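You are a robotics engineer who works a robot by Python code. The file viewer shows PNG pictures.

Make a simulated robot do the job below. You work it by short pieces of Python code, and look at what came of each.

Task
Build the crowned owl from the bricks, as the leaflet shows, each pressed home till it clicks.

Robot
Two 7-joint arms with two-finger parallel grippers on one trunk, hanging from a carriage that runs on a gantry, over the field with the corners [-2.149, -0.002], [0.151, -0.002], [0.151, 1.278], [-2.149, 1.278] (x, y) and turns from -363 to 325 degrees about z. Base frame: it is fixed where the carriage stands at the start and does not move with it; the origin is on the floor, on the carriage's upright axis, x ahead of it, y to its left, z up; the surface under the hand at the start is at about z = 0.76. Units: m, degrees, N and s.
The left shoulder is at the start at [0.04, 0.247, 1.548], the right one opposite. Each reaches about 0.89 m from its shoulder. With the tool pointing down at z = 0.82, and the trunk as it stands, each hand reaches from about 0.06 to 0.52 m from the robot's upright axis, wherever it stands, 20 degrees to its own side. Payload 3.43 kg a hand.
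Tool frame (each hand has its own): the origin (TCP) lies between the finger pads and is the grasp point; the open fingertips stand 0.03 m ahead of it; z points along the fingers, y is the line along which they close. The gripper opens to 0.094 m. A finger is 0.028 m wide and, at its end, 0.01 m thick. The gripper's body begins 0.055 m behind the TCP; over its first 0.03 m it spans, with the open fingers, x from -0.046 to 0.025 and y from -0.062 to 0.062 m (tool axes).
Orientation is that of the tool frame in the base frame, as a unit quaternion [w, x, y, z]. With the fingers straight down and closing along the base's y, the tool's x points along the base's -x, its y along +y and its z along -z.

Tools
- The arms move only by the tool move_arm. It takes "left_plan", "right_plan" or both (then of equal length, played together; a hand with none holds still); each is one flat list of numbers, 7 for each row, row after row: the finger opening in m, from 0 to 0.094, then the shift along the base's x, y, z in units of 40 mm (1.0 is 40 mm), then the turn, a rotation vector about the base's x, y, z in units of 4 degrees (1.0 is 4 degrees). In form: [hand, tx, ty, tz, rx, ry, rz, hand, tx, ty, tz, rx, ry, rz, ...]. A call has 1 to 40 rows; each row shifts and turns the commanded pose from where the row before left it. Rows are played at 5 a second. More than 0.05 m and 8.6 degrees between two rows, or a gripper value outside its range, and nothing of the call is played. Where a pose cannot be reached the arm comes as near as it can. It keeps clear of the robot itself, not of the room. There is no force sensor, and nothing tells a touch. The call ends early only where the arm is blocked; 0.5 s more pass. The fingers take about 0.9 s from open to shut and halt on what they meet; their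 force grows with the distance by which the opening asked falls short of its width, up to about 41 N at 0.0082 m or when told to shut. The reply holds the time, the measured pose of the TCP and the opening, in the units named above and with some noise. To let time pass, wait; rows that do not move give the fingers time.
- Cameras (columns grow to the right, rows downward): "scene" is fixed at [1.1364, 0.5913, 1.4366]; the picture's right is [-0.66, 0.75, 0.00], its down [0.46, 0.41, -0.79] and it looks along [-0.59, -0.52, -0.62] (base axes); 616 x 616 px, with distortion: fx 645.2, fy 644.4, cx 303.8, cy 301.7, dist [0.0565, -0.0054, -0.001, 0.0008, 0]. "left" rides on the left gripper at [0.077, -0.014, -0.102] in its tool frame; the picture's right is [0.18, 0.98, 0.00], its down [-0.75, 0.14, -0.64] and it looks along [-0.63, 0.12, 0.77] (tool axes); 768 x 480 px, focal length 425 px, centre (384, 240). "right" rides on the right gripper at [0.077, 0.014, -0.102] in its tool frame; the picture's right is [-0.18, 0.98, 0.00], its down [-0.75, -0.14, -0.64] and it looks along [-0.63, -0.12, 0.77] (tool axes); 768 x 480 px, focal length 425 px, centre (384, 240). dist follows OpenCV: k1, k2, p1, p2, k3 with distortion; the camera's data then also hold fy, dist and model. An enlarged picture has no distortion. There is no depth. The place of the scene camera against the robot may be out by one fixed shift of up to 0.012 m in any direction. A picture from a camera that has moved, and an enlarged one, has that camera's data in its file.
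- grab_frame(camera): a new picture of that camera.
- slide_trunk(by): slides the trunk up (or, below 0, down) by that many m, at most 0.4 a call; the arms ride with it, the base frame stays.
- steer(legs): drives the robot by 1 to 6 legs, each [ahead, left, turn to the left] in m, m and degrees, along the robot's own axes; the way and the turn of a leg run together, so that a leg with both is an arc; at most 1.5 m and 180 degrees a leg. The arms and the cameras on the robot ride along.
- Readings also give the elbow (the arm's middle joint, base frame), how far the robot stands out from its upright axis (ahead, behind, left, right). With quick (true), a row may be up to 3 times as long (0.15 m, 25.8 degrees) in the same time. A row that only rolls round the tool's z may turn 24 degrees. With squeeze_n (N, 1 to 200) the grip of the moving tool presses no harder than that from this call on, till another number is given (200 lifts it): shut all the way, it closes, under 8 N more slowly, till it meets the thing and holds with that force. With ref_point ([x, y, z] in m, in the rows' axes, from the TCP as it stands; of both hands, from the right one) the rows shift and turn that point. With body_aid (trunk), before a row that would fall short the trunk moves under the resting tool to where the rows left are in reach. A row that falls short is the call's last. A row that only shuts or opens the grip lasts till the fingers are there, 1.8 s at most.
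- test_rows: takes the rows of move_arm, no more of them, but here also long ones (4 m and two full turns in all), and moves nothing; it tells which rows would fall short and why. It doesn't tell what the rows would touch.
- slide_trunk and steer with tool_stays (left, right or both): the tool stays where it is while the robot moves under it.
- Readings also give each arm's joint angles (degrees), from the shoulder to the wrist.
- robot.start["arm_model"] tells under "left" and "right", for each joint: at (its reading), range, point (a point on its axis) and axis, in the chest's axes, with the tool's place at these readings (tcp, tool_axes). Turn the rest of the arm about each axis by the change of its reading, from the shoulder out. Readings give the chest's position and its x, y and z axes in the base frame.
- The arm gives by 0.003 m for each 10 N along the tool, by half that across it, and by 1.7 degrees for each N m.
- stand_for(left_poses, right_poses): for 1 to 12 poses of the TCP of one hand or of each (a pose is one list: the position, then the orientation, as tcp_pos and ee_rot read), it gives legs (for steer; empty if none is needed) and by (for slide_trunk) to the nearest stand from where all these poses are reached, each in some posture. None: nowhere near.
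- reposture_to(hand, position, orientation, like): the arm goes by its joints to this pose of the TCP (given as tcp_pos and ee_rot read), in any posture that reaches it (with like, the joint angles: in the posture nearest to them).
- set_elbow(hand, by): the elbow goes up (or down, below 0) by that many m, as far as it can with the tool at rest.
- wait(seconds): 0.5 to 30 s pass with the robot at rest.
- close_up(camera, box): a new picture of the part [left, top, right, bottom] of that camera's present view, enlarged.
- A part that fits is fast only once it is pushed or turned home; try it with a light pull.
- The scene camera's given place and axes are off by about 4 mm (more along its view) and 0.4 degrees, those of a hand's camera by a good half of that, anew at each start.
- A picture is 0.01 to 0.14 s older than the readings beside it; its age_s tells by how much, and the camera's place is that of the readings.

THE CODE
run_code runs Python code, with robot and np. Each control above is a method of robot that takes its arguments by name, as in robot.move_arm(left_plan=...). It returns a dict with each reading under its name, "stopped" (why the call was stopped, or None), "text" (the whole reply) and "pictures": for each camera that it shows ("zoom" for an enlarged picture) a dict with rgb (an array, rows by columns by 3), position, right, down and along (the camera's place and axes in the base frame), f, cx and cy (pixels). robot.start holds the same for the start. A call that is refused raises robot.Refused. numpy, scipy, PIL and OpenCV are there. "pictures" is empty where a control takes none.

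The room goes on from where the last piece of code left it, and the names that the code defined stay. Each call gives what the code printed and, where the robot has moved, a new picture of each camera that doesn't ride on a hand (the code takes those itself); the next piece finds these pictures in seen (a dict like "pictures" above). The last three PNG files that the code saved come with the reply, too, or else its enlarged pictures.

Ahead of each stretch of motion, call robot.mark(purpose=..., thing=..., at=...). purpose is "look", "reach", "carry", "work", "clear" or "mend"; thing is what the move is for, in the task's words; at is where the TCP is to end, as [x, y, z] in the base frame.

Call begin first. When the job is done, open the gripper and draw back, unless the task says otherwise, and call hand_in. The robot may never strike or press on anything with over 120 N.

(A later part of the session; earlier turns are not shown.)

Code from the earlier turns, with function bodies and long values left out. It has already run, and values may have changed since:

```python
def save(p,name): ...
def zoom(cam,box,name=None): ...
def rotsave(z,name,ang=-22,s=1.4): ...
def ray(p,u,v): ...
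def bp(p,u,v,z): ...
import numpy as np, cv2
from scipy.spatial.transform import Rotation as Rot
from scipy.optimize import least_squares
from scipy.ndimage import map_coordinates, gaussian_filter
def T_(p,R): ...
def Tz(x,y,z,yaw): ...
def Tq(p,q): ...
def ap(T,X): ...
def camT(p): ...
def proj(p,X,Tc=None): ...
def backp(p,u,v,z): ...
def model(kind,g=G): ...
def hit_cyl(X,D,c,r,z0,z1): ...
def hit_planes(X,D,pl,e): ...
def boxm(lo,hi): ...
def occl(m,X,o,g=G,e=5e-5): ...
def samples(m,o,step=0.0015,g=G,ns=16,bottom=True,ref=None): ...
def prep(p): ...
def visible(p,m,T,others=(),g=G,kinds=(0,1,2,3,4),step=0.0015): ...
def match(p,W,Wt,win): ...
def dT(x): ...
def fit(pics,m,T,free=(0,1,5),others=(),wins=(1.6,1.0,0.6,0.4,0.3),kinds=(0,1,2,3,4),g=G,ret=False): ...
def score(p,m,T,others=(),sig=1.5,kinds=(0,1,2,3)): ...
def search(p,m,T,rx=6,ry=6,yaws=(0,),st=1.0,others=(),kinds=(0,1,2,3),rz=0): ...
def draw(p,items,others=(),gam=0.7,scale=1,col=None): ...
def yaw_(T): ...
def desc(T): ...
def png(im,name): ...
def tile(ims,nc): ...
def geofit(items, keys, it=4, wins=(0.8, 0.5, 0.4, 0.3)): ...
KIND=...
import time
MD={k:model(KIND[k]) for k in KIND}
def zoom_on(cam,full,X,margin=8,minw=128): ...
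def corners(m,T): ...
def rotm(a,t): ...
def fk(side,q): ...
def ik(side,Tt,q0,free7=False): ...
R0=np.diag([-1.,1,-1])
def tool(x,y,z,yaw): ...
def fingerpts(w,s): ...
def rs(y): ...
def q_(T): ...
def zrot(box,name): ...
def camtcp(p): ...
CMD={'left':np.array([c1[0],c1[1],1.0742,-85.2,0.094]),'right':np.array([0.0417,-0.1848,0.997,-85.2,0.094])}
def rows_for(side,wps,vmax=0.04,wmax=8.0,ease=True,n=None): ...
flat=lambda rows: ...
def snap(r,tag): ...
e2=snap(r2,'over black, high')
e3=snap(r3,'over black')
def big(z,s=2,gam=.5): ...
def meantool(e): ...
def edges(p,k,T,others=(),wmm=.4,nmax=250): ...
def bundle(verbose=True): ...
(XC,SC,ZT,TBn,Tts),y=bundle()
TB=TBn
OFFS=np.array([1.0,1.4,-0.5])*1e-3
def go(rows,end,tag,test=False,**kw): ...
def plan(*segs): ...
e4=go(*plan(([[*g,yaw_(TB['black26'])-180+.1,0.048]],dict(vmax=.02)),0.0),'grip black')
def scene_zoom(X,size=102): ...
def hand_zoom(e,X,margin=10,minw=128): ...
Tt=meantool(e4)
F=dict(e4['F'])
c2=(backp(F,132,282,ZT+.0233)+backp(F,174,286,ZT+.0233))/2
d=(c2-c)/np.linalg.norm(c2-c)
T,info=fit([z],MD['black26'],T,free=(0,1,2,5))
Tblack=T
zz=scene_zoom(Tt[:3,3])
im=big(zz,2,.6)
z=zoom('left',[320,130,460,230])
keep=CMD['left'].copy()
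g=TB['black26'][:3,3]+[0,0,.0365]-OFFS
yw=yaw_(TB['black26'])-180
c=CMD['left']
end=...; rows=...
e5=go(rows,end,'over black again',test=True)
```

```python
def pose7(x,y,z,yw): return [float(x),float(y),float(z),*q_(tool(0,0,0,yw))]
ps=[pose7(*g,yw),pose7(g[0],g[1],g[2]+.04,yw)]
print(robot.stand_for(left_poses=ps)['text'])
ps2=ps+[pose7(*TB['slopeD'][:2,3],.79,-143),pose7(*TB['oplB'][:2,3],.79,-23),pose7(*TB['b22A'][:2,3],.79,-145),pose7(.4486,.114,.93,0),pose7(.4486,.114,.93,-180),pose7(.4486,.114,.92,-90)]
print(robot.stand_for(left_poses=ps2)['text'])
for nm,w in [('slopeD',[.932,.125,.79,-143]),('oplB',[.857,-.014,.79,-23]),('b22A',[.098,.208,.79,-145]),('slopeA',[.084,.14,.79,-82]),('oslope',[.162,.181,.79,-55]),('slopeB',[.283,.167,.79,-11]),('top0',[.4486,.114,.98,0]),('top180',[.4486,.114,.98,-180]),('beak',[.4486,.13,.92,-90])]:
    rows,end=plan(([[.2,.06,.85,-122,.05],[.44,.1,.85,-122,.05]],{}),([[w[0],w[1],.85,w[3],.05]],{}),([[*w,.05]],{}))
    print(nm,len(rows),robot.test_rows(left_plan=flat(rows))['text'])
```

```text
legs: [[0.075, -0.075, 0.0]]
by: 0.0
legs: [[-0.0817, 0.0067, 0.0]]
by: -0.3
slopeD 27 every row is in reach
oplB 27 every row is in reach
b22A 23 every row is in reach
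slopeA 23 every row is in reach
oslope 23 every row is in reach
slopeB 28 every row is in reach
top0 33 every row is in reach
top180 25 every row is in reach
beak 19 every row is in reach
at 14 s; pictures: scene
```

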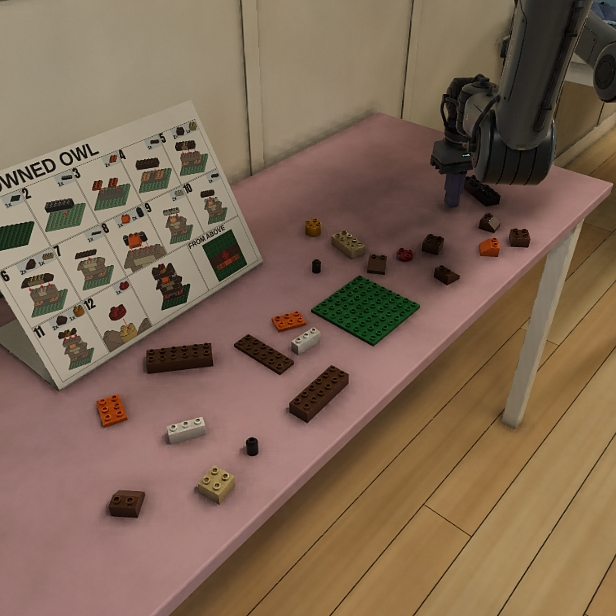

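```python
def hand_occ(Tt,w):
    o=[(boxm([-.03,-.06,-.1],[.0215,.06,-.0555]),Tt)]
    for s in(-1,1):
        a,b=sorted([s*(w/2-.0003),s*(w/2+.0115)]);o.append((boxm([-.0147,a,-.06],[.0147,b,.0307]),Tt))
        a,b=sorted([s*(w/2-.003),s*(w/2+.017)]);o.append((boxm([-.0147,a,-.06],[.0147,b,.008]),Tt))
    return o
def measure(e,k,T=None,free=(0,1,2,5),sr=3,others=(),wins=(1.2,.8,.5,.4)):
    T=TB[k] if T is None else T
    z=hand_zoom(e,corners(MD[k],T));Tt=e.get('Tt',meantool(e));w=e['w']
    z['occ']=hand_occ(Tt,w)
    if sr: T=search(z,MD[k],T,sr,sr,st=.5,others=others)
    if KIND[k][1]==1: free=tuple(f for f in free if f!=5)
    T,info=fit([z],MD[k],T,free=free,others=others,wins=wins);e['Z'][k]=z
    return T,info,z
c=CMD['left']
rows,end=plan(([[c[0],c[1],c[2]+.035,c[3],0.05]],dict(vmax=.025)))
for r_ in rows: r_[0]=0.05
e5=go(rows,end,'lifted',test=True)
r=robot.steer(legs=[[-0.025,0,-7]]);print(r['text'])
e6=snap(r,'after turn');Tt=meantool(e6);print(desc(Tt@T_([0,0,0],R0)))
T,info,z=measure(e6,'black26');print(desc(T),info);png(draw(z,[(MD['black26'],T)],gam=.5),'a.png');save(e6['F'],'b.png')
```

```text
lifted cmd [ 63.0852  40.6691 830.7491] -121.87 | read-cmd [ 1.51  2.33 -0.05]  -121.69 pitch -0.11 roll 0.20 | w 0.0503 | cam in tool [  75.69  -14.53 -102.4 ] stopped None
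clock: 16.5
left_tcp_pos: [0.0309, 0.0812, 0.832]
left_ee_rot: [0.0, 0.902, 0.432, 0.0]
left_grip_width: 0.0503
left_joint angles: [2.7, -4.1, -59.3, 85.2, 7.8, -90.2, 15.0]
left_elbow: [0.3398, 0.2611, 1.0514]
right_tcp_pos: [-0.3153, 0.0612, 0.8979]
right_ee_rot: [0.0, 0.721, 0.693, 0.0]
right_grip_width: 0.0943
right_joint angles: [-5.2, -9.0, 44.1, 111.1, -14.0, -101.5, -31.0]
right_elbow: [-0.0656, 0.3158, 1.0463]
trunk travel left (down, up): [-0.62, 0.161]
robot x, y, heading: [0.151, 0.3445, -92.1]
stands out: [0.351, 0.094, 0.311, 0.517]
chest position: [0.1496, 0.3412, 1.3871]
chest axes: [[-0.0377, -0.9993, -0.0002], [0.9993, -0.0377, 0.0], [0.0, -0.0002, 1.0]]
after turn cmd [ 63.0852  40.6691 830.7491] -121.87 | read-cmd [-32.19  40.53   1.25]  -128.82 pitch 0.00 roll 0.00 | w 0.0503 | cam in tool [  76.36  -15.48 -102.2 ] stopped None
xyz(mm) 30.23 81.34 832.11 yaw -128.82 pitch 0.01 roll 0.08
xyz(mm) -20.09 61.85 760.05 yaw 61.76 pitch 0.00 roll 0.00 {'n': 468, 'good': 0.79, 'med': 0.26}
at 17 s; pictures: scene, a.png, b.png
```

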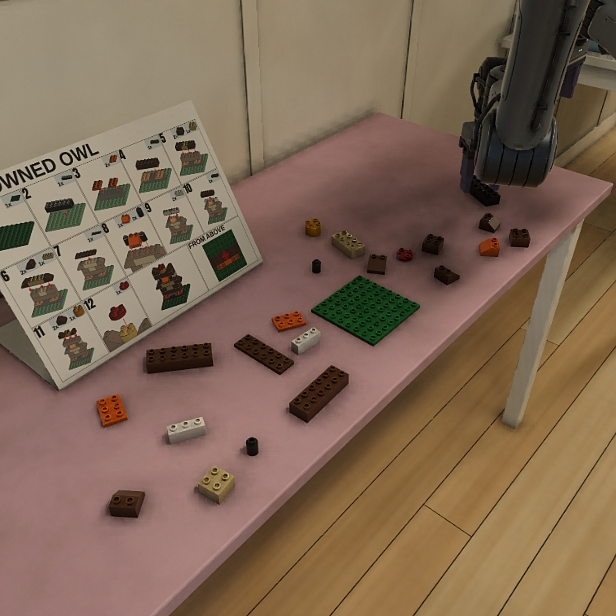

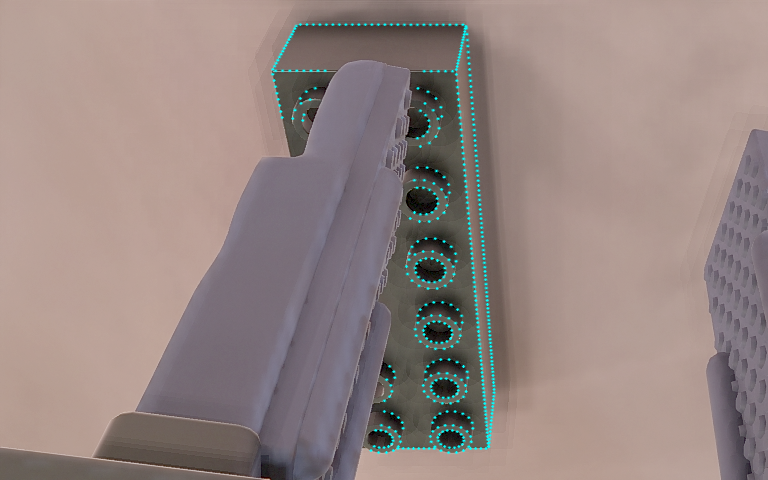

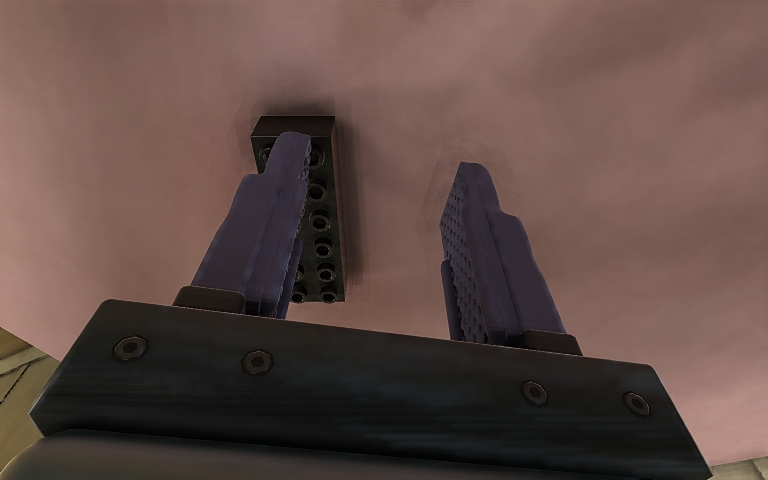

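```python
CMD['left']=np.array([0.0304,0.0809,0.8308,-128.82,0.05]);e6['cmd']=CMD['left'].copy();OFFS=np.zeros(3)
g=TB['black26'][:3,3]+[0,0,.0362];yw=yaw_(TB['black26'])-180
robot.mark(purpose='reach',thing='black 2x6 brick',at=[float(v) for v in g])
e7=go(*plan(([[g[0]+.002,g[1]+.001,g[2]+.027,yw,0.05],[g[0],g[1],g[2]+.015,yw,0.05],[*g,yw,0.05]],dict(vmax=.02))),'around black',test=True)
T,info,z=measure(e7,'black26');print(desc(T),info);png(draw(z,[(MD['black26'],T)],gam=.5),'a.png')
print('in tool',desc(np.linalg.inv(meantool(e7)@T_([0,0,0],R0))@T));save(e7['F'],'b.png')
```

```text
around black cmd [-19.6402  61.1454 794.9491] -118.2 | read-cmd [ 0.04 -0.25 -0.45]  -118.51 pitch -0.08 roll 0.35 | w 0.0503 | cam in tool [  76.2   -13.85 -103.69] stopped None
xyz(mm) -20.36 61.61 759.23 yaw 61.89 pitch 0.00 roll 0.00 {'n': 692, 'good': 0.82, 'med': 0.35}
in tool xyz(mm) -0.73 -1.32 -36.13 yaw -179.59 pitch -0.09 roll 0.37
at 20 s; pictures: scene, a.png, b.png
```

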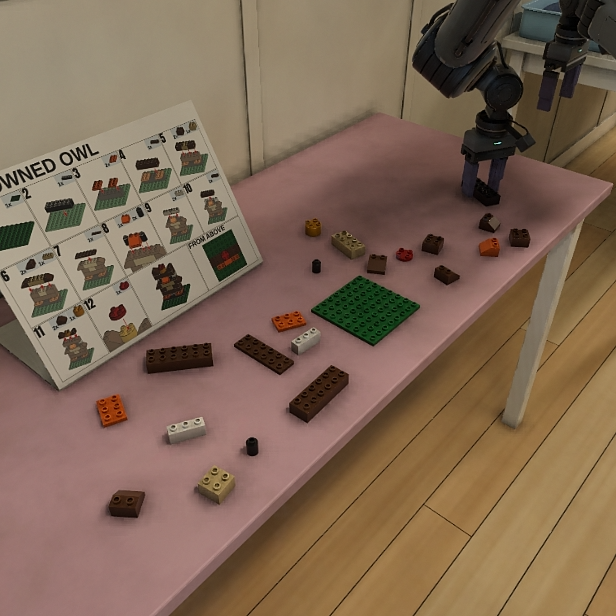

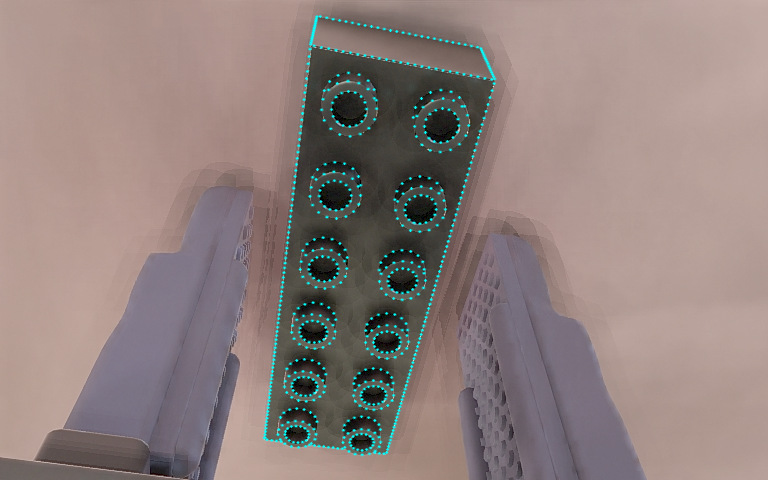

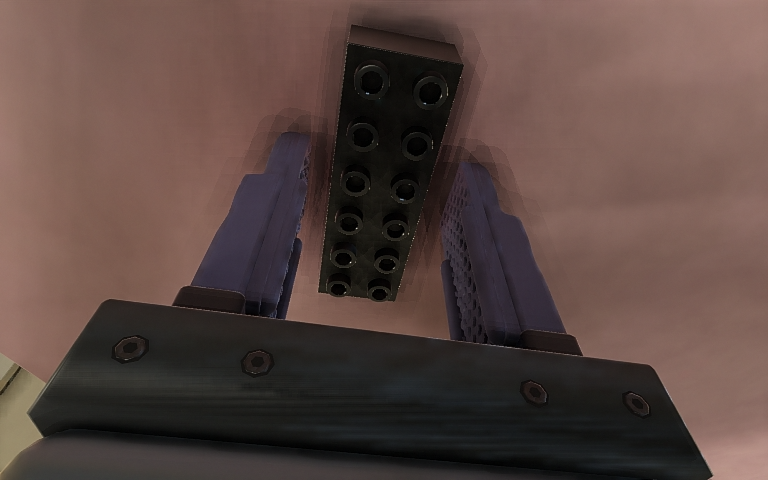

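```python
print(e7['r']['text'])
e8=go(*plan(0.0285),'light grip')
T,info,z=measure(e8,'black26',free=range(6));print(desc(T),info);png(draw(z,[(MD['black26'],T)],gam=.5),'a.png')
print('in tool',desc(np.linalg.inv(meantool(e8)@T_([0,0,0],R0))@T));print(e8['r']['text'])
png(big(scene_zoom(T[:3,3]),1.6,.55),'b.png')
```

```text
clock: 20.1
left_tcp_pos: [-0.0196, 0.0609, 0.7945]
left_ee_rot: [0.003, 0.859, 0.511, 0.001]
left_grip_width: 0.0503
left_joint angles: [34.2, -15.1, -79.4, 51.7, -64.4, -55.6, 111.4]
left_elbow: [0.2713, 0.1131, 1.1262]
right_tcp_pos: [-0.3154, 0.061, 0.898]
right_ee_rot: [0.0, 0.721, 0.693, 0.0]
right_grip_width: 0.0943
right_joint angles: [-5.2, -8.9, 44.1, 111.0, -14.0, -101.4, -31.0]
right_elbow: [-0.0656, 0.3166, 1.0499]
left joints allow a turn about the tool's z of: [320.0, 0.0]
trunk travel left (down, up): [-0.62, 0.161]
robot x, y, heading: [0.1509, 0.3446, -92.1]
stands out: [0.4, 0.094, 0.316, 0.517]
chest position: [0.1496, 0.341, 1.3875]
chest axes: [[-0.038, -0.9993, 0.0001], [0.9993, -0.038, 0.0], [0.0, 0.0001, 1.0]]
light grip cmd [-19.6402  61.1454 794.9491] -118.2 | read-cmd [-0.06 -0.25 -0.45]  -117.99 pitch 0.08 roll 0.31 | w 0.031 | cam in tool [  76.28  -13.87 -101.77] stopped None
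xyz(mm) -19.50 61.06 758.09 yaw 62.04 pitch 0.12 roll 0.32 {'n': 609, 'good': 0.85, 'med': 0.28}
in tool xyz(mm) -0.66 -0.20 -36.36 yaw -179.98 pitch 0.14 roll 0.64
clock: 20.8
left_tcp_pos: [-0.0197, 0.0609, 0.7945]
left_ee_rot: [0.002, 0.857, 0.515, 0.002]
left_grip_width: 0.031
left_joint angles: [34.1, -15.0, -79.3, 51.7, -64.3, -55.8, 111.7]
left_elbow: [0.2714, 0.1142, 1.1285]
right_tcp_pos: [-0.3154, 0.061, 0.898]
right_ee_rot: [0.0, 0.721, 0.693, 0.0]
right_grip_width: 0.0943
right_joint angles: [-5.2, -9.0, 44.1, 111.0, -14.0, -101.4, -31.0]
right_elbow: [-0.0661, 0.3196, 1.0466]
left joints allow a turn about the tool's z of: [320.0, 0.0]
trunk travel left (down, up): [-0.62, 0.161]
robot x, y, heading: [0.151, 0.3446, -92.1]
stands out: [0.4, 0.094, 0.316, 0.517]
chest position: [0.1496, 0.341, 1.3875]
chest axes: [[-0.038, -0.9993, 0.0], [0.9993, -0.038, 0.0], [0.0, 0.0, 1.0]]
at 21 s; pictures: scene, a.png, b.png
```

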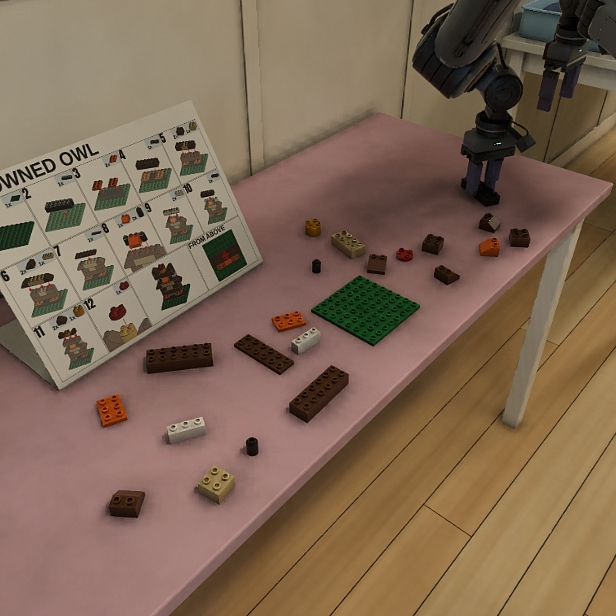

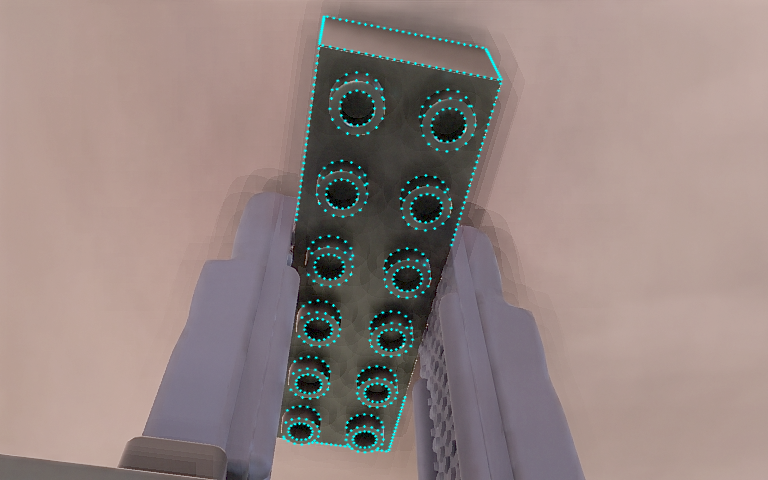

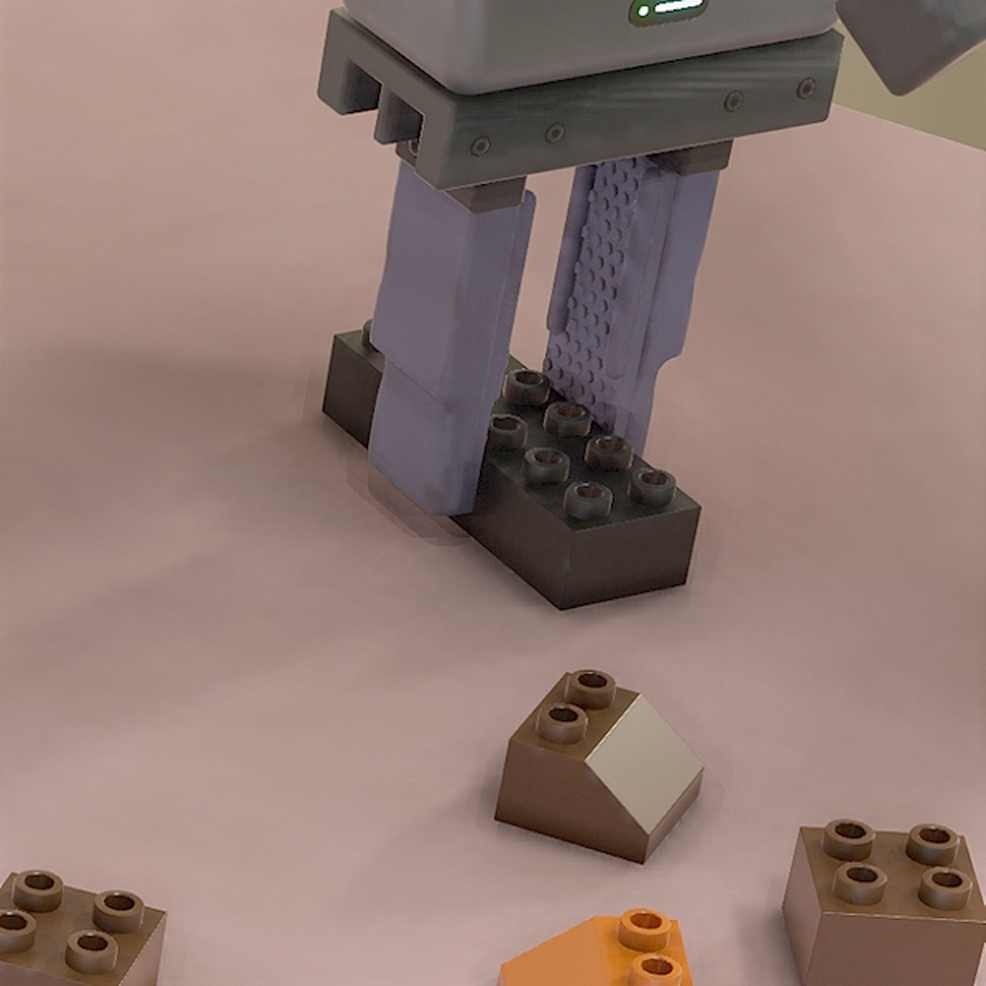

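```python
e9=go(*plan(0.025),'firm grip')
T,info,z=measure(e9,'black26',T=T,free=range(6),sr=1);print(desc(T),info);png(draw(z,[(MD['black26'],T)],gam=.5),'a.png')
print('in tool',desc(np.linalg.inv(meantool(e9)@T_([0,0,0],R0))@T))
HELD=np.linalg.inv(meantool(e9))@T
```

```text
firm grip cmd [-19.6402  61.1454 794.9491] -118.2 | read-cmd [-0.06 -0.15 -0.45]  -117.99 pitch 0.08 roll 0.31 | w 0.0305 | cam in tool [  76.19  -13.82 -101.77] stopped None
xyz(mm) -19.51 61.11 758.11 yaw 62.04 pitch 0.13 roll 0.30 {'n': 602, 'good': 0.83, 'med': 0.29}
in tool xyz(mm) -0.66 -0.20 -36.34 yaw -179.98 pitch 0.16 roll 0.61
at 22 s; pictures: scene, a.png
```

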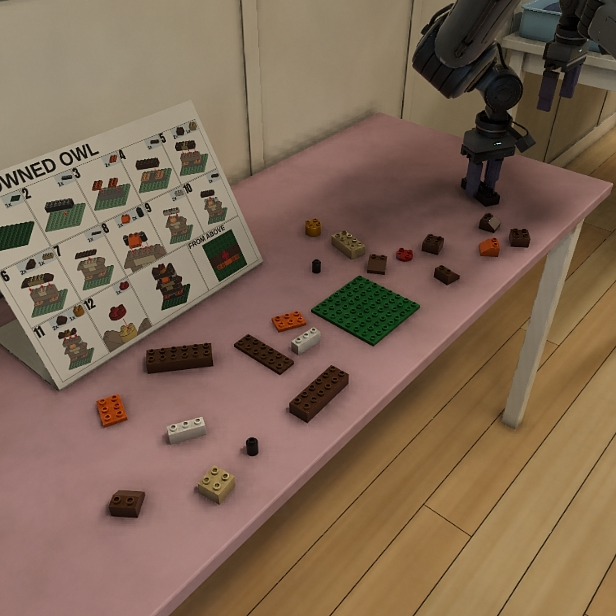

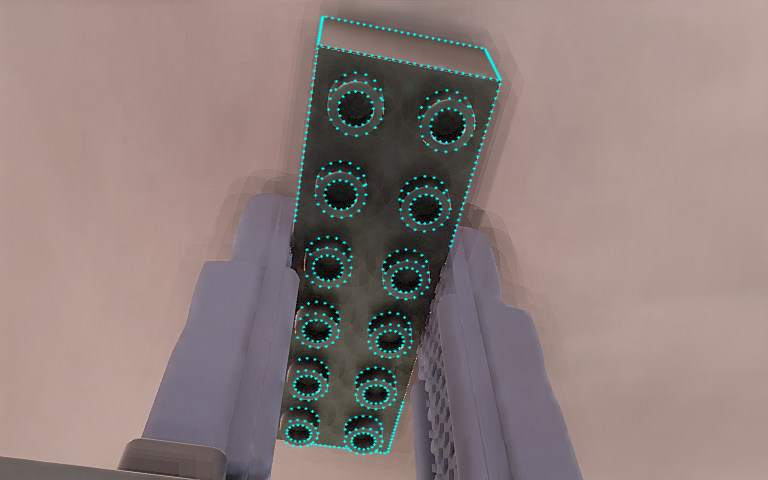

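```python
LH,LP=0.0192,0.0064
zl_=np.cumsum([LP,LH,LP,LH,LH,LH,LP,LH,LH,LH])
# place of each brick on the plate: x, y, z of its underside, yaw
GOAL={'black26':(0,0,zl_[0],0),'oplA':(-.032,.008,zl_[1],90),'oplB':(.032,.008,zl_[1],90),'b26A':(0,0,zl_[2],0),
'tan22':(0,0,zl_[3],0),'b22B':(-.032,0,zl_[3],0),'b22A':(.032,0,zl_[3],0),'tan24':(0,0,zl_[4],0),'slopeC':(-.048,0,zl_[4],180),'slopeD':(.048,0,zl_[4],0),
'bpl':(0,0,zl_[5],0),'oslope':(0,.016,zl_[6],90),'eyeA':(-.024,.008,zl_[6],0),'eyeB':(.024,.008,zl_[6],0),'whA':(-.024,-.008,zl_[6],0),'whB':(.024,-.008,zl_[6],0),
'b26B':(0,0,zl_[7],0),'yel':(0,0,zl_[8],0),'slopeA':(-.032,0,zl_[8],0),'slopeB':(.032,0,zl_[8],180),'red':(0,0,zl_[9],0)}
BUILT=['plate'];GOAL['plate']=(0,0,0,0)
def goalT(k,P=None): return (TB['plate'] if P is None else P)@Tz(*GOAL[k])
gt=goalT('black26');p=gt[:3,3]+[0,0,.0363];yw=yaw_(gt)-180
robot.mark(purpose='carry',thing='black 2x6 brick',at=[float(v) for v in p])
c=CMD['left'];w=c[4]
rows,end=plan(([[c[0]+.003,c[1],c[2]+.035,c[3],w],[c[0]+.06,c[1]+.005,c[2]+.06,c[3]-8,w],[p[0]-.05,p[1]-.005,c[2]+.06,yw+5,w],[p[0],p[1],p[2]+.03,yw,w],[p[0],p[1],p[2]+.009,yw,w]],dict(vmax=.035)))
e10=go(rows,end,'black over plate',test=True);print(e10['r']['text']);save(e10['F'],'a.png')
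png(big(scene_zoom(gt[:3,3]),1.6,.55),'b.png')
```

```text
black over plate cmd [448.6316 114.4544 810.4491] -180.51 | read-cmd [ 3.77 -0.45 -1.75]  179.54 pitch 0.00 roll 0.34 | w 0.0305 | cam in tool [  75.99  -13.18 -103.98] stopped None
clock: 25.8
left_tcp_pos: [0.4524, 0.114, 0.8087]
left_ee_rot: [0.003, 1.0, -0.004, 0.0]
left_grip_width: 0.0305
left_joint angles: [51.1, 63.3, -114.6, 113.8, -35.8, -36.6, 37.3]
left_elbow: [0.6804, 0.1521, 1.2641]
right_tcp_pos: [-0.3153, 0.0611, 0.898]
right_ee_rot: [0.0, 0.721, 0.693, 0.0]
right_grip_width: 0.0943
right_joint angles: [-5.2, -9.0, 44.1, 111.1, -14.0, -101.5, -31.0]
right_elbow: [-0.0661, 0.3196, 1.0466]
left joints allow a turn about the tool's z of: [220.0, -140.0]
trunk travel left (down, up): [-0.62, 0.161]
robot x, y, heading: [0.1509, 0.3446, -92.1]
stands out: [0.351, 0.094, 0.614, 0.517]
chest position: [0.1497, 0.3411, 1.3869]
chest axes: [[-0.038, -0.9993, 0.0], [0.9993, -0.038, 0.0001], [-0.0001, 0.0, 1.0]]
at 26 s; pictures: scene, a.png, b.png
```

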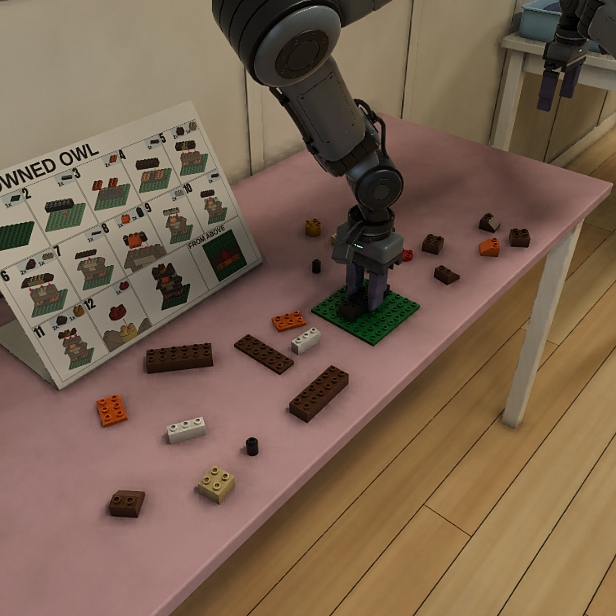

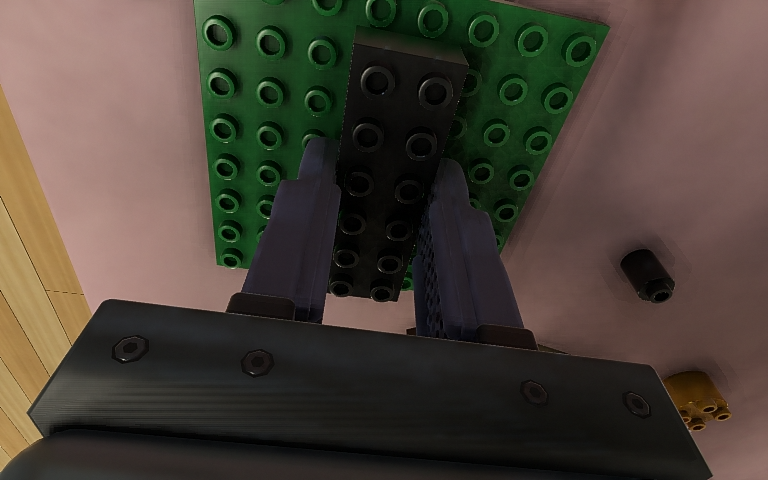

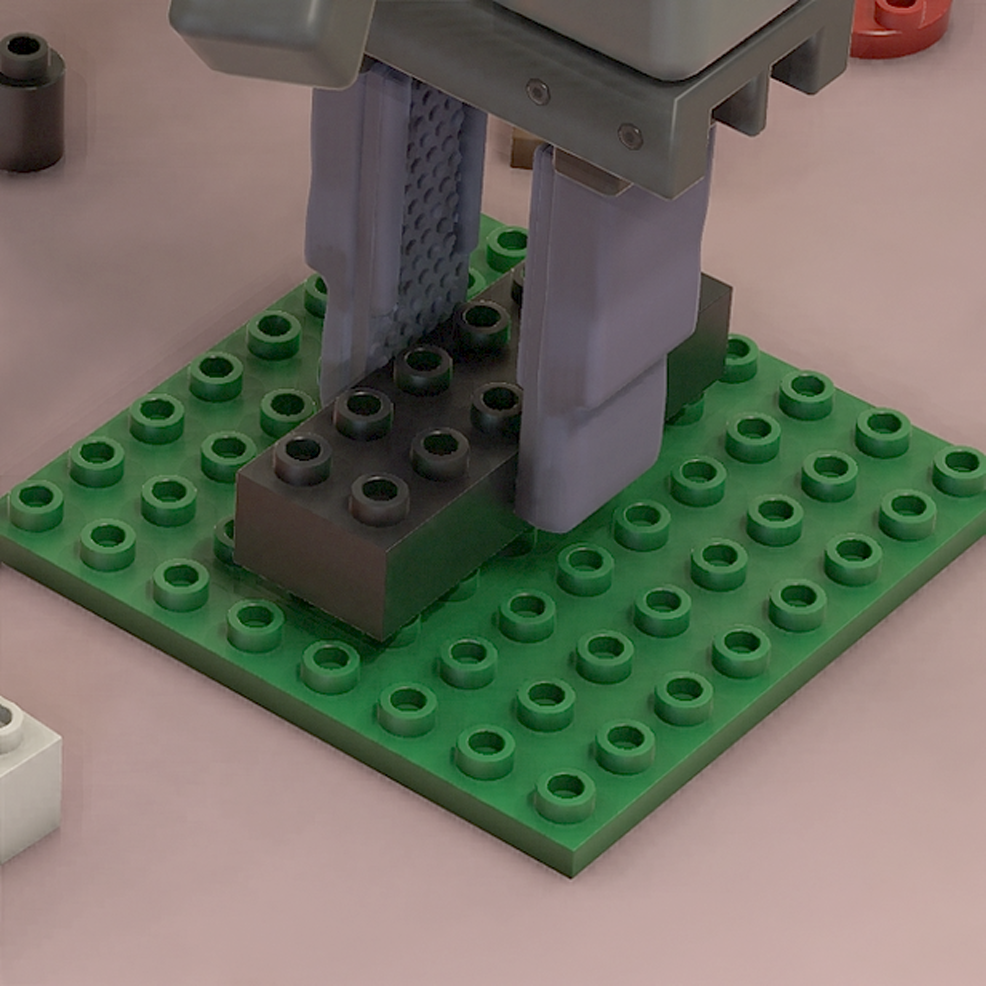

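```python
def fitA(pics,parts,T,free=range(6),others=(),wins=(1.2,.8,.5,.4),prior=None,step=0.0015):
    free=list(free);T0=T.copy();vis=None
    for it,wmm in enumerate(wins):
        if it in(0,2):
            vis=[]
            for p in pics:
                XX=[];TT=[]
                for j,(m,Tr) in enumerate(parts):
                    oth=[(m2,T@T2) for i,(m2,T2) in enumerate(parts) if i!=j and T2[2,3]>=Tr[2,3]-1e-6]+list(others)+p.get('occ',[])
                    X,Tn,K,v=visible(p,m,T@Tr,oth,step=step);XX.append(ap(Tr,X[v]));TT.append(Tn[v]@Tr[:3,:3].T)
                vis.append((np.vstack(XX),np.vstack(TT)))
        obs=[]
        for p,(X,Tn) in zip(pics,vis):
            if len(X)<5: continue
            sc=p['f']/np.linalg.norm(p['T'][:3,3]-ap(T,X).mean(0))*1e-3
            q,n,w=match(p,ap(T,X),Tn@T[:3,:3].T,max(1.5,wmm*sc));obs.append((p,X,q,n,w,max(0.4,wmm*sc*.25)))
        def res(y):
            x=np.zeros(6);x[free]=y;Tt=T@dT(x);o=[((proj(p,ap(Tt,X))-q)*n).sum(1)*w/s for p,X,q,n,w,s in obs]
            return np.concatenate(o+[y*1e-2])
        r=least_squares(res,np.zeros(len(free)),loss='cauchy');x=np.zeros(6);x[free]=r.x;T=T@dT(x)
    e=np.concatenate([abs(((proj(p,ap(T,X))-q)*n).sum(1))[w>.3] for p,X,q,n,w,s in obs]);N=sum(len(o[1]) for o in obs)
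    return T,dict(n=N,good=round(float((e<0.8).sum()/N),2),med=round(float(np.median(e)),2)),obs
def parts_(): return [(MD[k],Tz(*GOAL[k])) for k in BUILT]
def rel(T): 
    return np.r_[T[:3,3]*1e3,Rot.from_matrix(T[:3,:3]).as_rotvec(degrees=True)]
def wrap(a): return (a+180)%360-180
def sym_goal(k,Tb,P):
    typ,nx,ny,_=KIND[k];opts=[0] if typ=='slope' else [0,90,180,270] if nx==ny else [0,180]
    g=goalT(k,P)
    if nx==1: return g@Tz(0,0,0,wrap(yaw_(Tb)-yaw_(g)))
    return min((g@Tz(0,0,0,a) for a in opts),key=lambda G_:abs(wrap(yaw_(G_)-yaw_(Tb))))
def offs(k,Tb,P):
    g=sym_goal(k,Tb,P);return np.r_[(Tb[:3,3]-g[:3,3])@P[:3,:3]*1e3,Rot.from_matrix(Tb[:3,:3]@g[:3,:3].T).as_rotvec(degrees=True)@P[:3,:3]]
def align(e,k,show=True,held=True,sr=2.5,scene=True,Tb0=None):
    global HELD
    Tt=meantool(e);w=e['w'];m=MD[k];P=TB['plate'];Tb=Tt@HELD if Tb0 is None else Tb0
    fr=[0,1,2,3,4,5] if KIND[k][1]>1 else [0,1,2,3,4]
    occ=hand_occ(Tt,w)
    zb=hand_zoom(e,corners(m,Tb),margin=12);zb['occ']=occ
    top=GOAL[k][2]
    zp=hand_zoom(e,np.vstack([corners(MD['plate'],P),corners(m,Tb)]),margin=0);zp['occ']=occ
    bl=[(mm,P@Tr) for mm,Tr in parts_()]
    Tb,ib,_=fitA([zb],[(m,np.eye(4))],Tb,fr,others=[b for b in bl if b[1][2,3]>Tb[2,3]-.015])
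    if held: HELD=np.linalg.inv(Tt)@Tb
    Ph=search(zp,MD['plate'],P,sr,sr,st=.7,others=bl[1:]+[(m,Tb)],rz=1.4) if sr else P
    Ph,ip,ob=fitA([zp],parts_(),Ph,others=[(m,Tb)],wins=(1.5,1,.7,.5,.4))
    oh=offs(k,Tb,Ph);out=dict(oh=oh,Ph=Ph,Tb=Tb,zp=zp,zb=zb,ob=ob)
    print(' hand: off',oh.round(2),ib,ip,'| held',rel(T_([0,0,0],R0)@np.linalg.inv(Tt)@Tb)[:3].round(2),'plate seen',(rel(np.linalg.inv(P)@Ph)).round(2))
    ims=[draw(zb,[(m,Tb)],gam=.55),draw(zp,[(mm,Ph@Tr) for mm,Tr in parts_()],others=[(m,Tb)],gam=.55,col=(255,255,0))]
    if scene:
        zs_=scene_zoom(P[:3,3]+[0,0,top/2+.01],size=102 if top<.05 else 128);Tb2=P@np.linalg.inv(Ph)@Tb;zs_['occ']=hand_occ(P@np.linalg.inv(Ph)@Tt,w)
        Ps,ips,_=fitA([zs_],parts_(),P,free=(0,1,2,5),others=[(m,Tb2)],wins=(1.2,.8,.5))
        Tb2=Ps@np.linalg.inv(Ph)@Tb
        # joint fit of the brick in both pictures
        zs2=dict(zs_);M=Ph@np.linalg.inv(Ps);zs2['T']=M@SC;zs2['occ']=occ
        Tj,ij,_=fitA([zb,zs2],[(m,np.eye(4))],Tb,fr,others=[(mm,Ph@Tr) for mm,Tr in parts_()[1:]],wins=(1.0,.7,.5,.4))
        out.update(oj=offs(k,Tj,Ph),Ps=Ps,zs=zs_,Tj=Tj)
        print(' both: off',out['oj'].round(2),ij,'scene plate',rel(np.linalg.inv(P)@Ps).round(2),ips)
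        if show: png(draw(zs2,[(m,Tj)],others=[(mm,Ph@Tr) for mm,Tr in parts_()],gam=.55,scale=1.5),'b.png')
    if show: png(np.hstack(ims),'a.png')
    e['al']=out;return out
t0=time.time();a=align(e10,'black26');print(time.time()-t0)
```

```text
hand: off [ 3.85 -1.44  7.8  -0.03  0.21 -0.02] {'n': 602, 'good': 0.87, 'med': 0.28} {'n': 1231, 'good': 0.94, 'med': 0.21} | held [ -0.59  -0.08 -36.35] plate seen [-0.17  0.61  0.49  0.06  0.01  0.  ]
 both: off [ 4.04 -1.34  8.04  0.06 -0.03  0.08] {'n': 1044, 'good': 0.69, 'med': 0.43} scene plate [0.48 0.34 0.55 0.   0.   0.  ] {'n': 1919, 'good': 0.97, 'med': 0.19}
5.648351430892944
at 26 s; pictures: b.png, a.png
```

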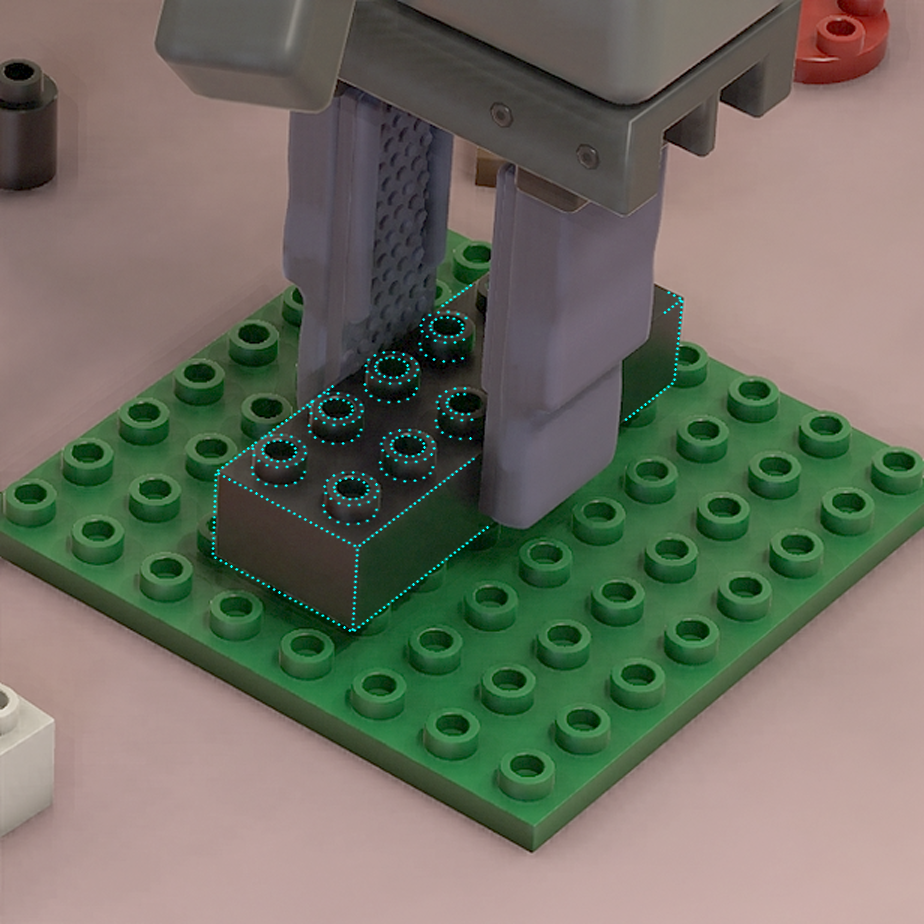

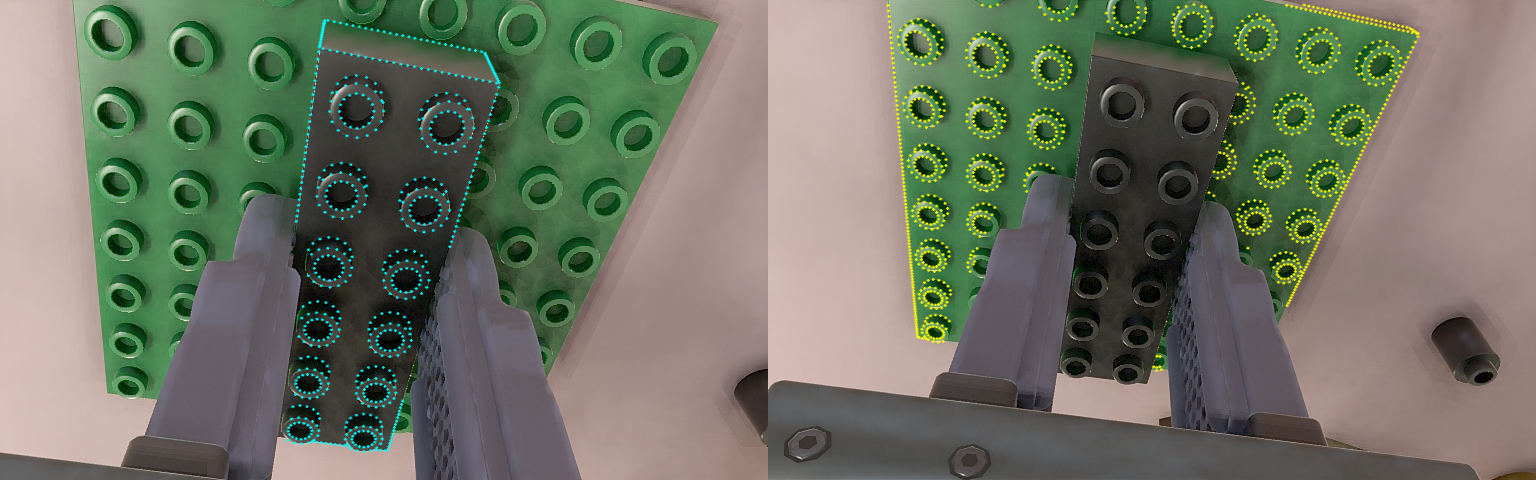

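```python
def nudge(o,gap,w=None,vmax=.01,dx=(0,0),lead=True):
    c=CMD['left'];d=TB['plate'][:3,:3]@np.array([dx[0]-o[0],dx[1]-o[1],gap-o[2]])*1e-3;w=c[4] if w is None else w
    wp=[[c[0]+d[0],c[1]+d[1],c[2]+d[2],c[3]-o[5],w]]
    return wp
e11=go(*plan((nudge((a['oh']+a['oj'])/2,5.0),dict(n=2))),'aligned');a=align(e11,'black26',sr=0)
```

```text
aligned cmd [444.697  115.8786 807.5324] -180.54 | read-cmd [2.1  0.42 0.07]  179.54 pitch 0.00 roll 0.34 | w 0.0305 | cam in tool [  76.1   -12.9  -101.18] stopped None
 hand: off [-1.04  0.54  6.25  0.94 -0.61  0.35] {'n': 602, 'good': 0.91, 'med': 0.3} {'n': 1224, 'good': 0.6, 'med': 0.49} | held [ -0.62  -0.11 -36.33] plate seen [-1.02  0.44 -0.44 -0.85  0.83 -0.3 ]
 both: off [-1.1   0.53  6.16  0.93 -0.56  0.33] {'n': 1045, 'good': 0.66, 'med': 0.39} scene plate [0.49 0.34 0.55 0.   0.   0.01] {'n': 1928, 'good': 0.96, 'med': 0.2}
at 27 s; pictures: scene, b.png, a.png
```

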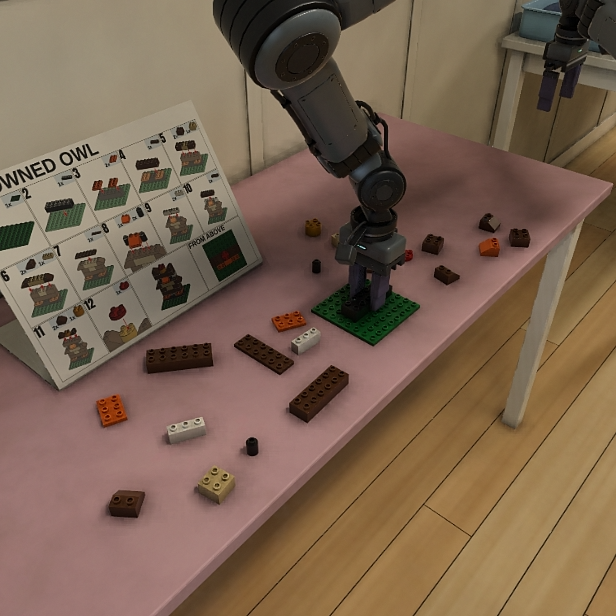

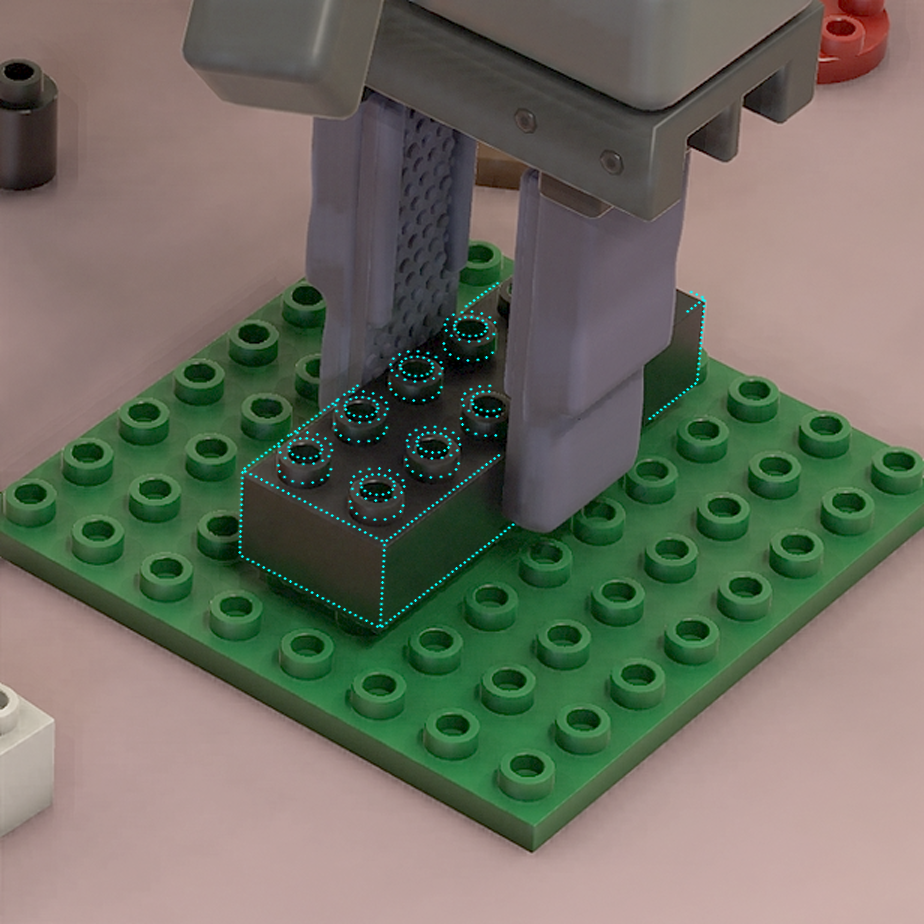

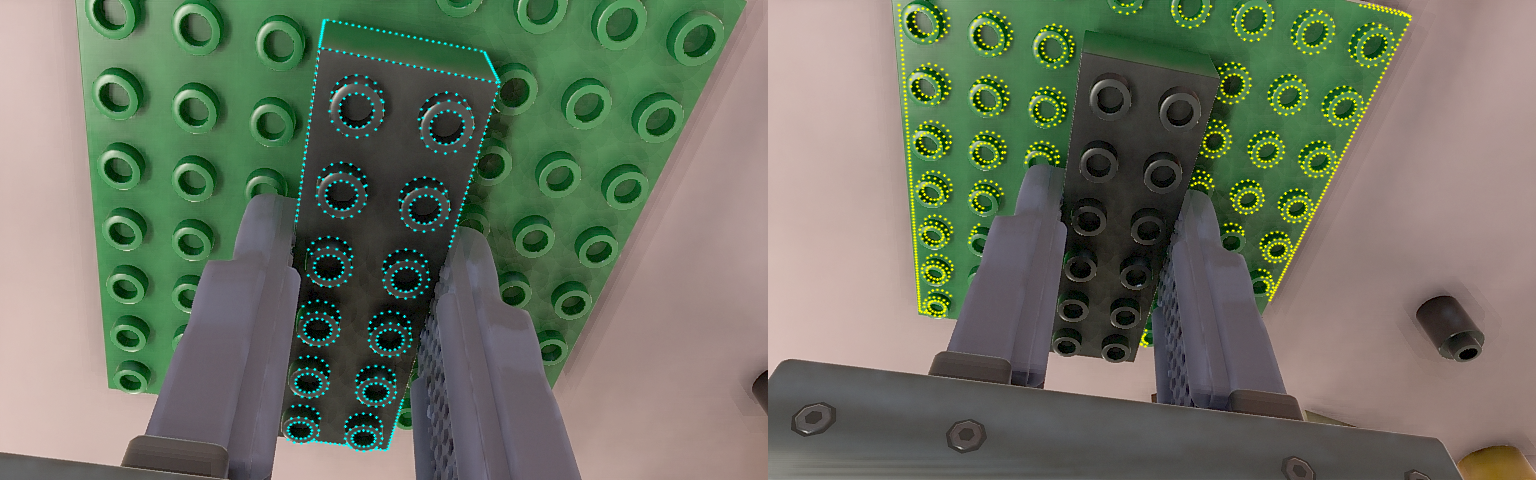

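```python
def searchA(p,parts,T,others=(),r=2.5,rz=2.5,st=.5):
    XX=[];TT=[]
    for j,(m,Tr) in enumerate(parts):
        oth=[(m2,T@T2) for i,(m2,T2) in enumerate(parts) if i!=j and T2[2,3]>=Tr[2,3]-1e-6]+list(others)+p.get('occ',[])
        X,Tn,K,v=visible(p,m,T@Tr,oth,kinds=(0,1,2,3));XX.append(ap(T@Tr,X[v]));TT.append(Tn[v]@(T@Tr)[:3,:3].T)
    W=np.vstack(XX);Tn=np.vstack(TT);sc=p['f']/np.linalg.norm(p['T'][:3,3]-W.mean(0))*1e-3
    s_=max(.5,.3*st*sc);lg=gaussian_filter(prep(p),(s_,s_,0));gy,gx=np.gradient(lg,axis=(0,1))
    A=(gx*gx).sum(-1);B=(gx*gy).sum(-1);C=(gy*gy).sum(-1);h,w=A.shape
    o=np.array([[a,b,c] for a in np.arange(-r,r+.01,st) for b in np.arange(-r,r+.01,st) for c in np.arange(-rz,rz+.01,st)])*1e-3
    t=proj(p,W+1e-4*Tn)-proj(p,W);t/=np.linalg.norm(t,axis=1)[:,None];nx,ny=-t[:,1],t[:,0]
    uv=np.rint(proj(p,W[None]+o[:,None])).astype(int);u=uv[...,0].clip(0,w-1);v=uv[...,1].clip(0,h-1)
    s=(np.maximum(A[v,u]*nx*nx+2*B[v,u]*nx*ny+C[v,u]*ny*ny,0)**.25-.7*np.maximum(A[v,u]*ny*ny-2*B[v,u]*nx*ny+C[v,u]*nx*nx,0)**.25).mean(1)
    T=T.copy();T[:3,3]+=o[s.argmax()];return T
def align(e,k,show=True,held=True,sb=1.0,scene=True,Tb0=None,rz=2.5):
    global HELD
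    Tt=meantool(e);w=e['w'];m=MD[k];P=TB['plate'];Tb=Tt@HELD if Tb0 is None else Tb0
    fr=[0,1,2,3,4,5] if KIND[k][1]>1 else [0,1,2,3,4]
    occ=hand_occ(Tt,w)
    zb=hand_zoom(e,corners(m,Tb),margin=12);zb['occ']=occ
    top=GOAL[k][2]
    zp=hand_zoom(e,np.vstack([corners(MD['plate'],P),corners(m,Tb)]),margin=0);zp['occ']=occ
    bl=[(mm,P@Tr) for mm,Tr in parts_()];near=[b for b in bl if b[1][2,3]>P[2,3]+top-.001];one=[(m,np.eye(4))]
    if sb: Tb=searchA(zb,one,Tb,near,r=sb,rz=sb*2,st=sb/4)
    Tb,ib,_=fitA([zb],one,Tb,fr,others=near,wins=(.8,.6,.4,.3))
    if held: HELD=np.linalg.inv(Tt)@Tb
    Ph=searchA(zp,parts_(),P,[(m,Tb)],rz=rz)
    Ph,ip,ob=fitA([zp],parts_(),Ph,free=(0,1,2,5),others=[(m,Tb)],wins=(1,.7))
    Ph,ip,ob=fitA([zp],parts_(),Ph,others=[(m,Tb)],wins=(.8,.6,.5,.4))
    oh=offs(k,Tb,Ph);out=dict(oh=oh,o=oh,Ph=Ph,Tb=Tb,zp=zp,zb=zb,ob=ob,ok=ib['good']>.6 and ip['good']>.7)
    Ttrue=P@np.linalg.inv(Ph)@Tt;out['Tt']=Ttrue
    print(' hand: off',oh.round(2),tuple(ib.values()),tuple(ip.values()),'| held',rel(T_([0,0,0],R0)@np.linalg.inv(Tt)@Tb)[:3].round(2),'| tool-cmd',((Ttrue[:3,3]-e['cmd'][:3])*1e3).round(2))
    ims=[draw(zb,[(m,Tb)],others=near,gam=.55),draw(zp,[(mm,Ph@Tr) for mm,Tr in parts_()],others=[(m,Tb)],gam=.55,col=(255,255,0))]
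    if scene:
        zs_=scene_zoom(P[:3,3]+[0,0,top/2+.01],size=102 if top<.05 else 128 if top<.1 else 150);Tb2=P@np.linalg.inv(Ph)@Tb;zs_['occ']=hand_occ(Ttrue,w)
        Ps,ips,_=fitA([zs_],parts_(),P,free=(0,1,2,5),others=[(m,Tb2)],wins=(1.2,.8,.5))
        zs2=dict(zs_);M=Ph@np.linalg.inv(Ps);zs2['T']=M@SC;zs2['occ']=occ
        Tj,ij,_=fitA([zb,zs2],one,Tb,fr,others=[(mm,Ph@Tr) for mm,Tr in parts_()[1:]],wins=(1.0,.7,.5,.4))
        out.update(oj=offs(k,Tj,Ph),Ps=Ps,zs=zs_,Tj=Tj);out['o']=(oh+out['oj'])/2
        print(' both: off',out['oj'].round(2),tuple(ij.values()),'scene plate',rel(np.linalg.inv(P)@Ps).round(2)[[0,1,2,5]],tuple(ips.values()))
        ims.append(draw(zs2,[(m,Tj)],others=[(mm,Ph@Tr) for mm,Tr in parts_()],gam=.55))
    if show:
        im=np.vstack(ims[:2])
        if scene: im=np.hstack([im,cv2.resize(ims[2],(960,960),interpolation=cv2.INTER_CUBIC)])
        png(im,'a.png')
    e['al']=out;return out
a=align(e11,'black26',show=False)
```

```text
hand: off [-1.18  0.2   4.67  0.02  0.26  0.03] (602, 0.9, 0.29) (1226, 0.95, 0.21) | held [ -0.6   -0.09 -36.33] | tool-cmd [ 2.22 -1.09 -1.38]
 both: off [-0.79  0.28  5.15 -0.01 -0.17  0.16] (1048, 0.77, 0.43) scene plate [0.48 0.34 0.55 0.  ] (1909, 0.96, 0.19)
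at 27 s; pictures: 159_zoom.png, 160_zoom.png, 161_zoom.png
```

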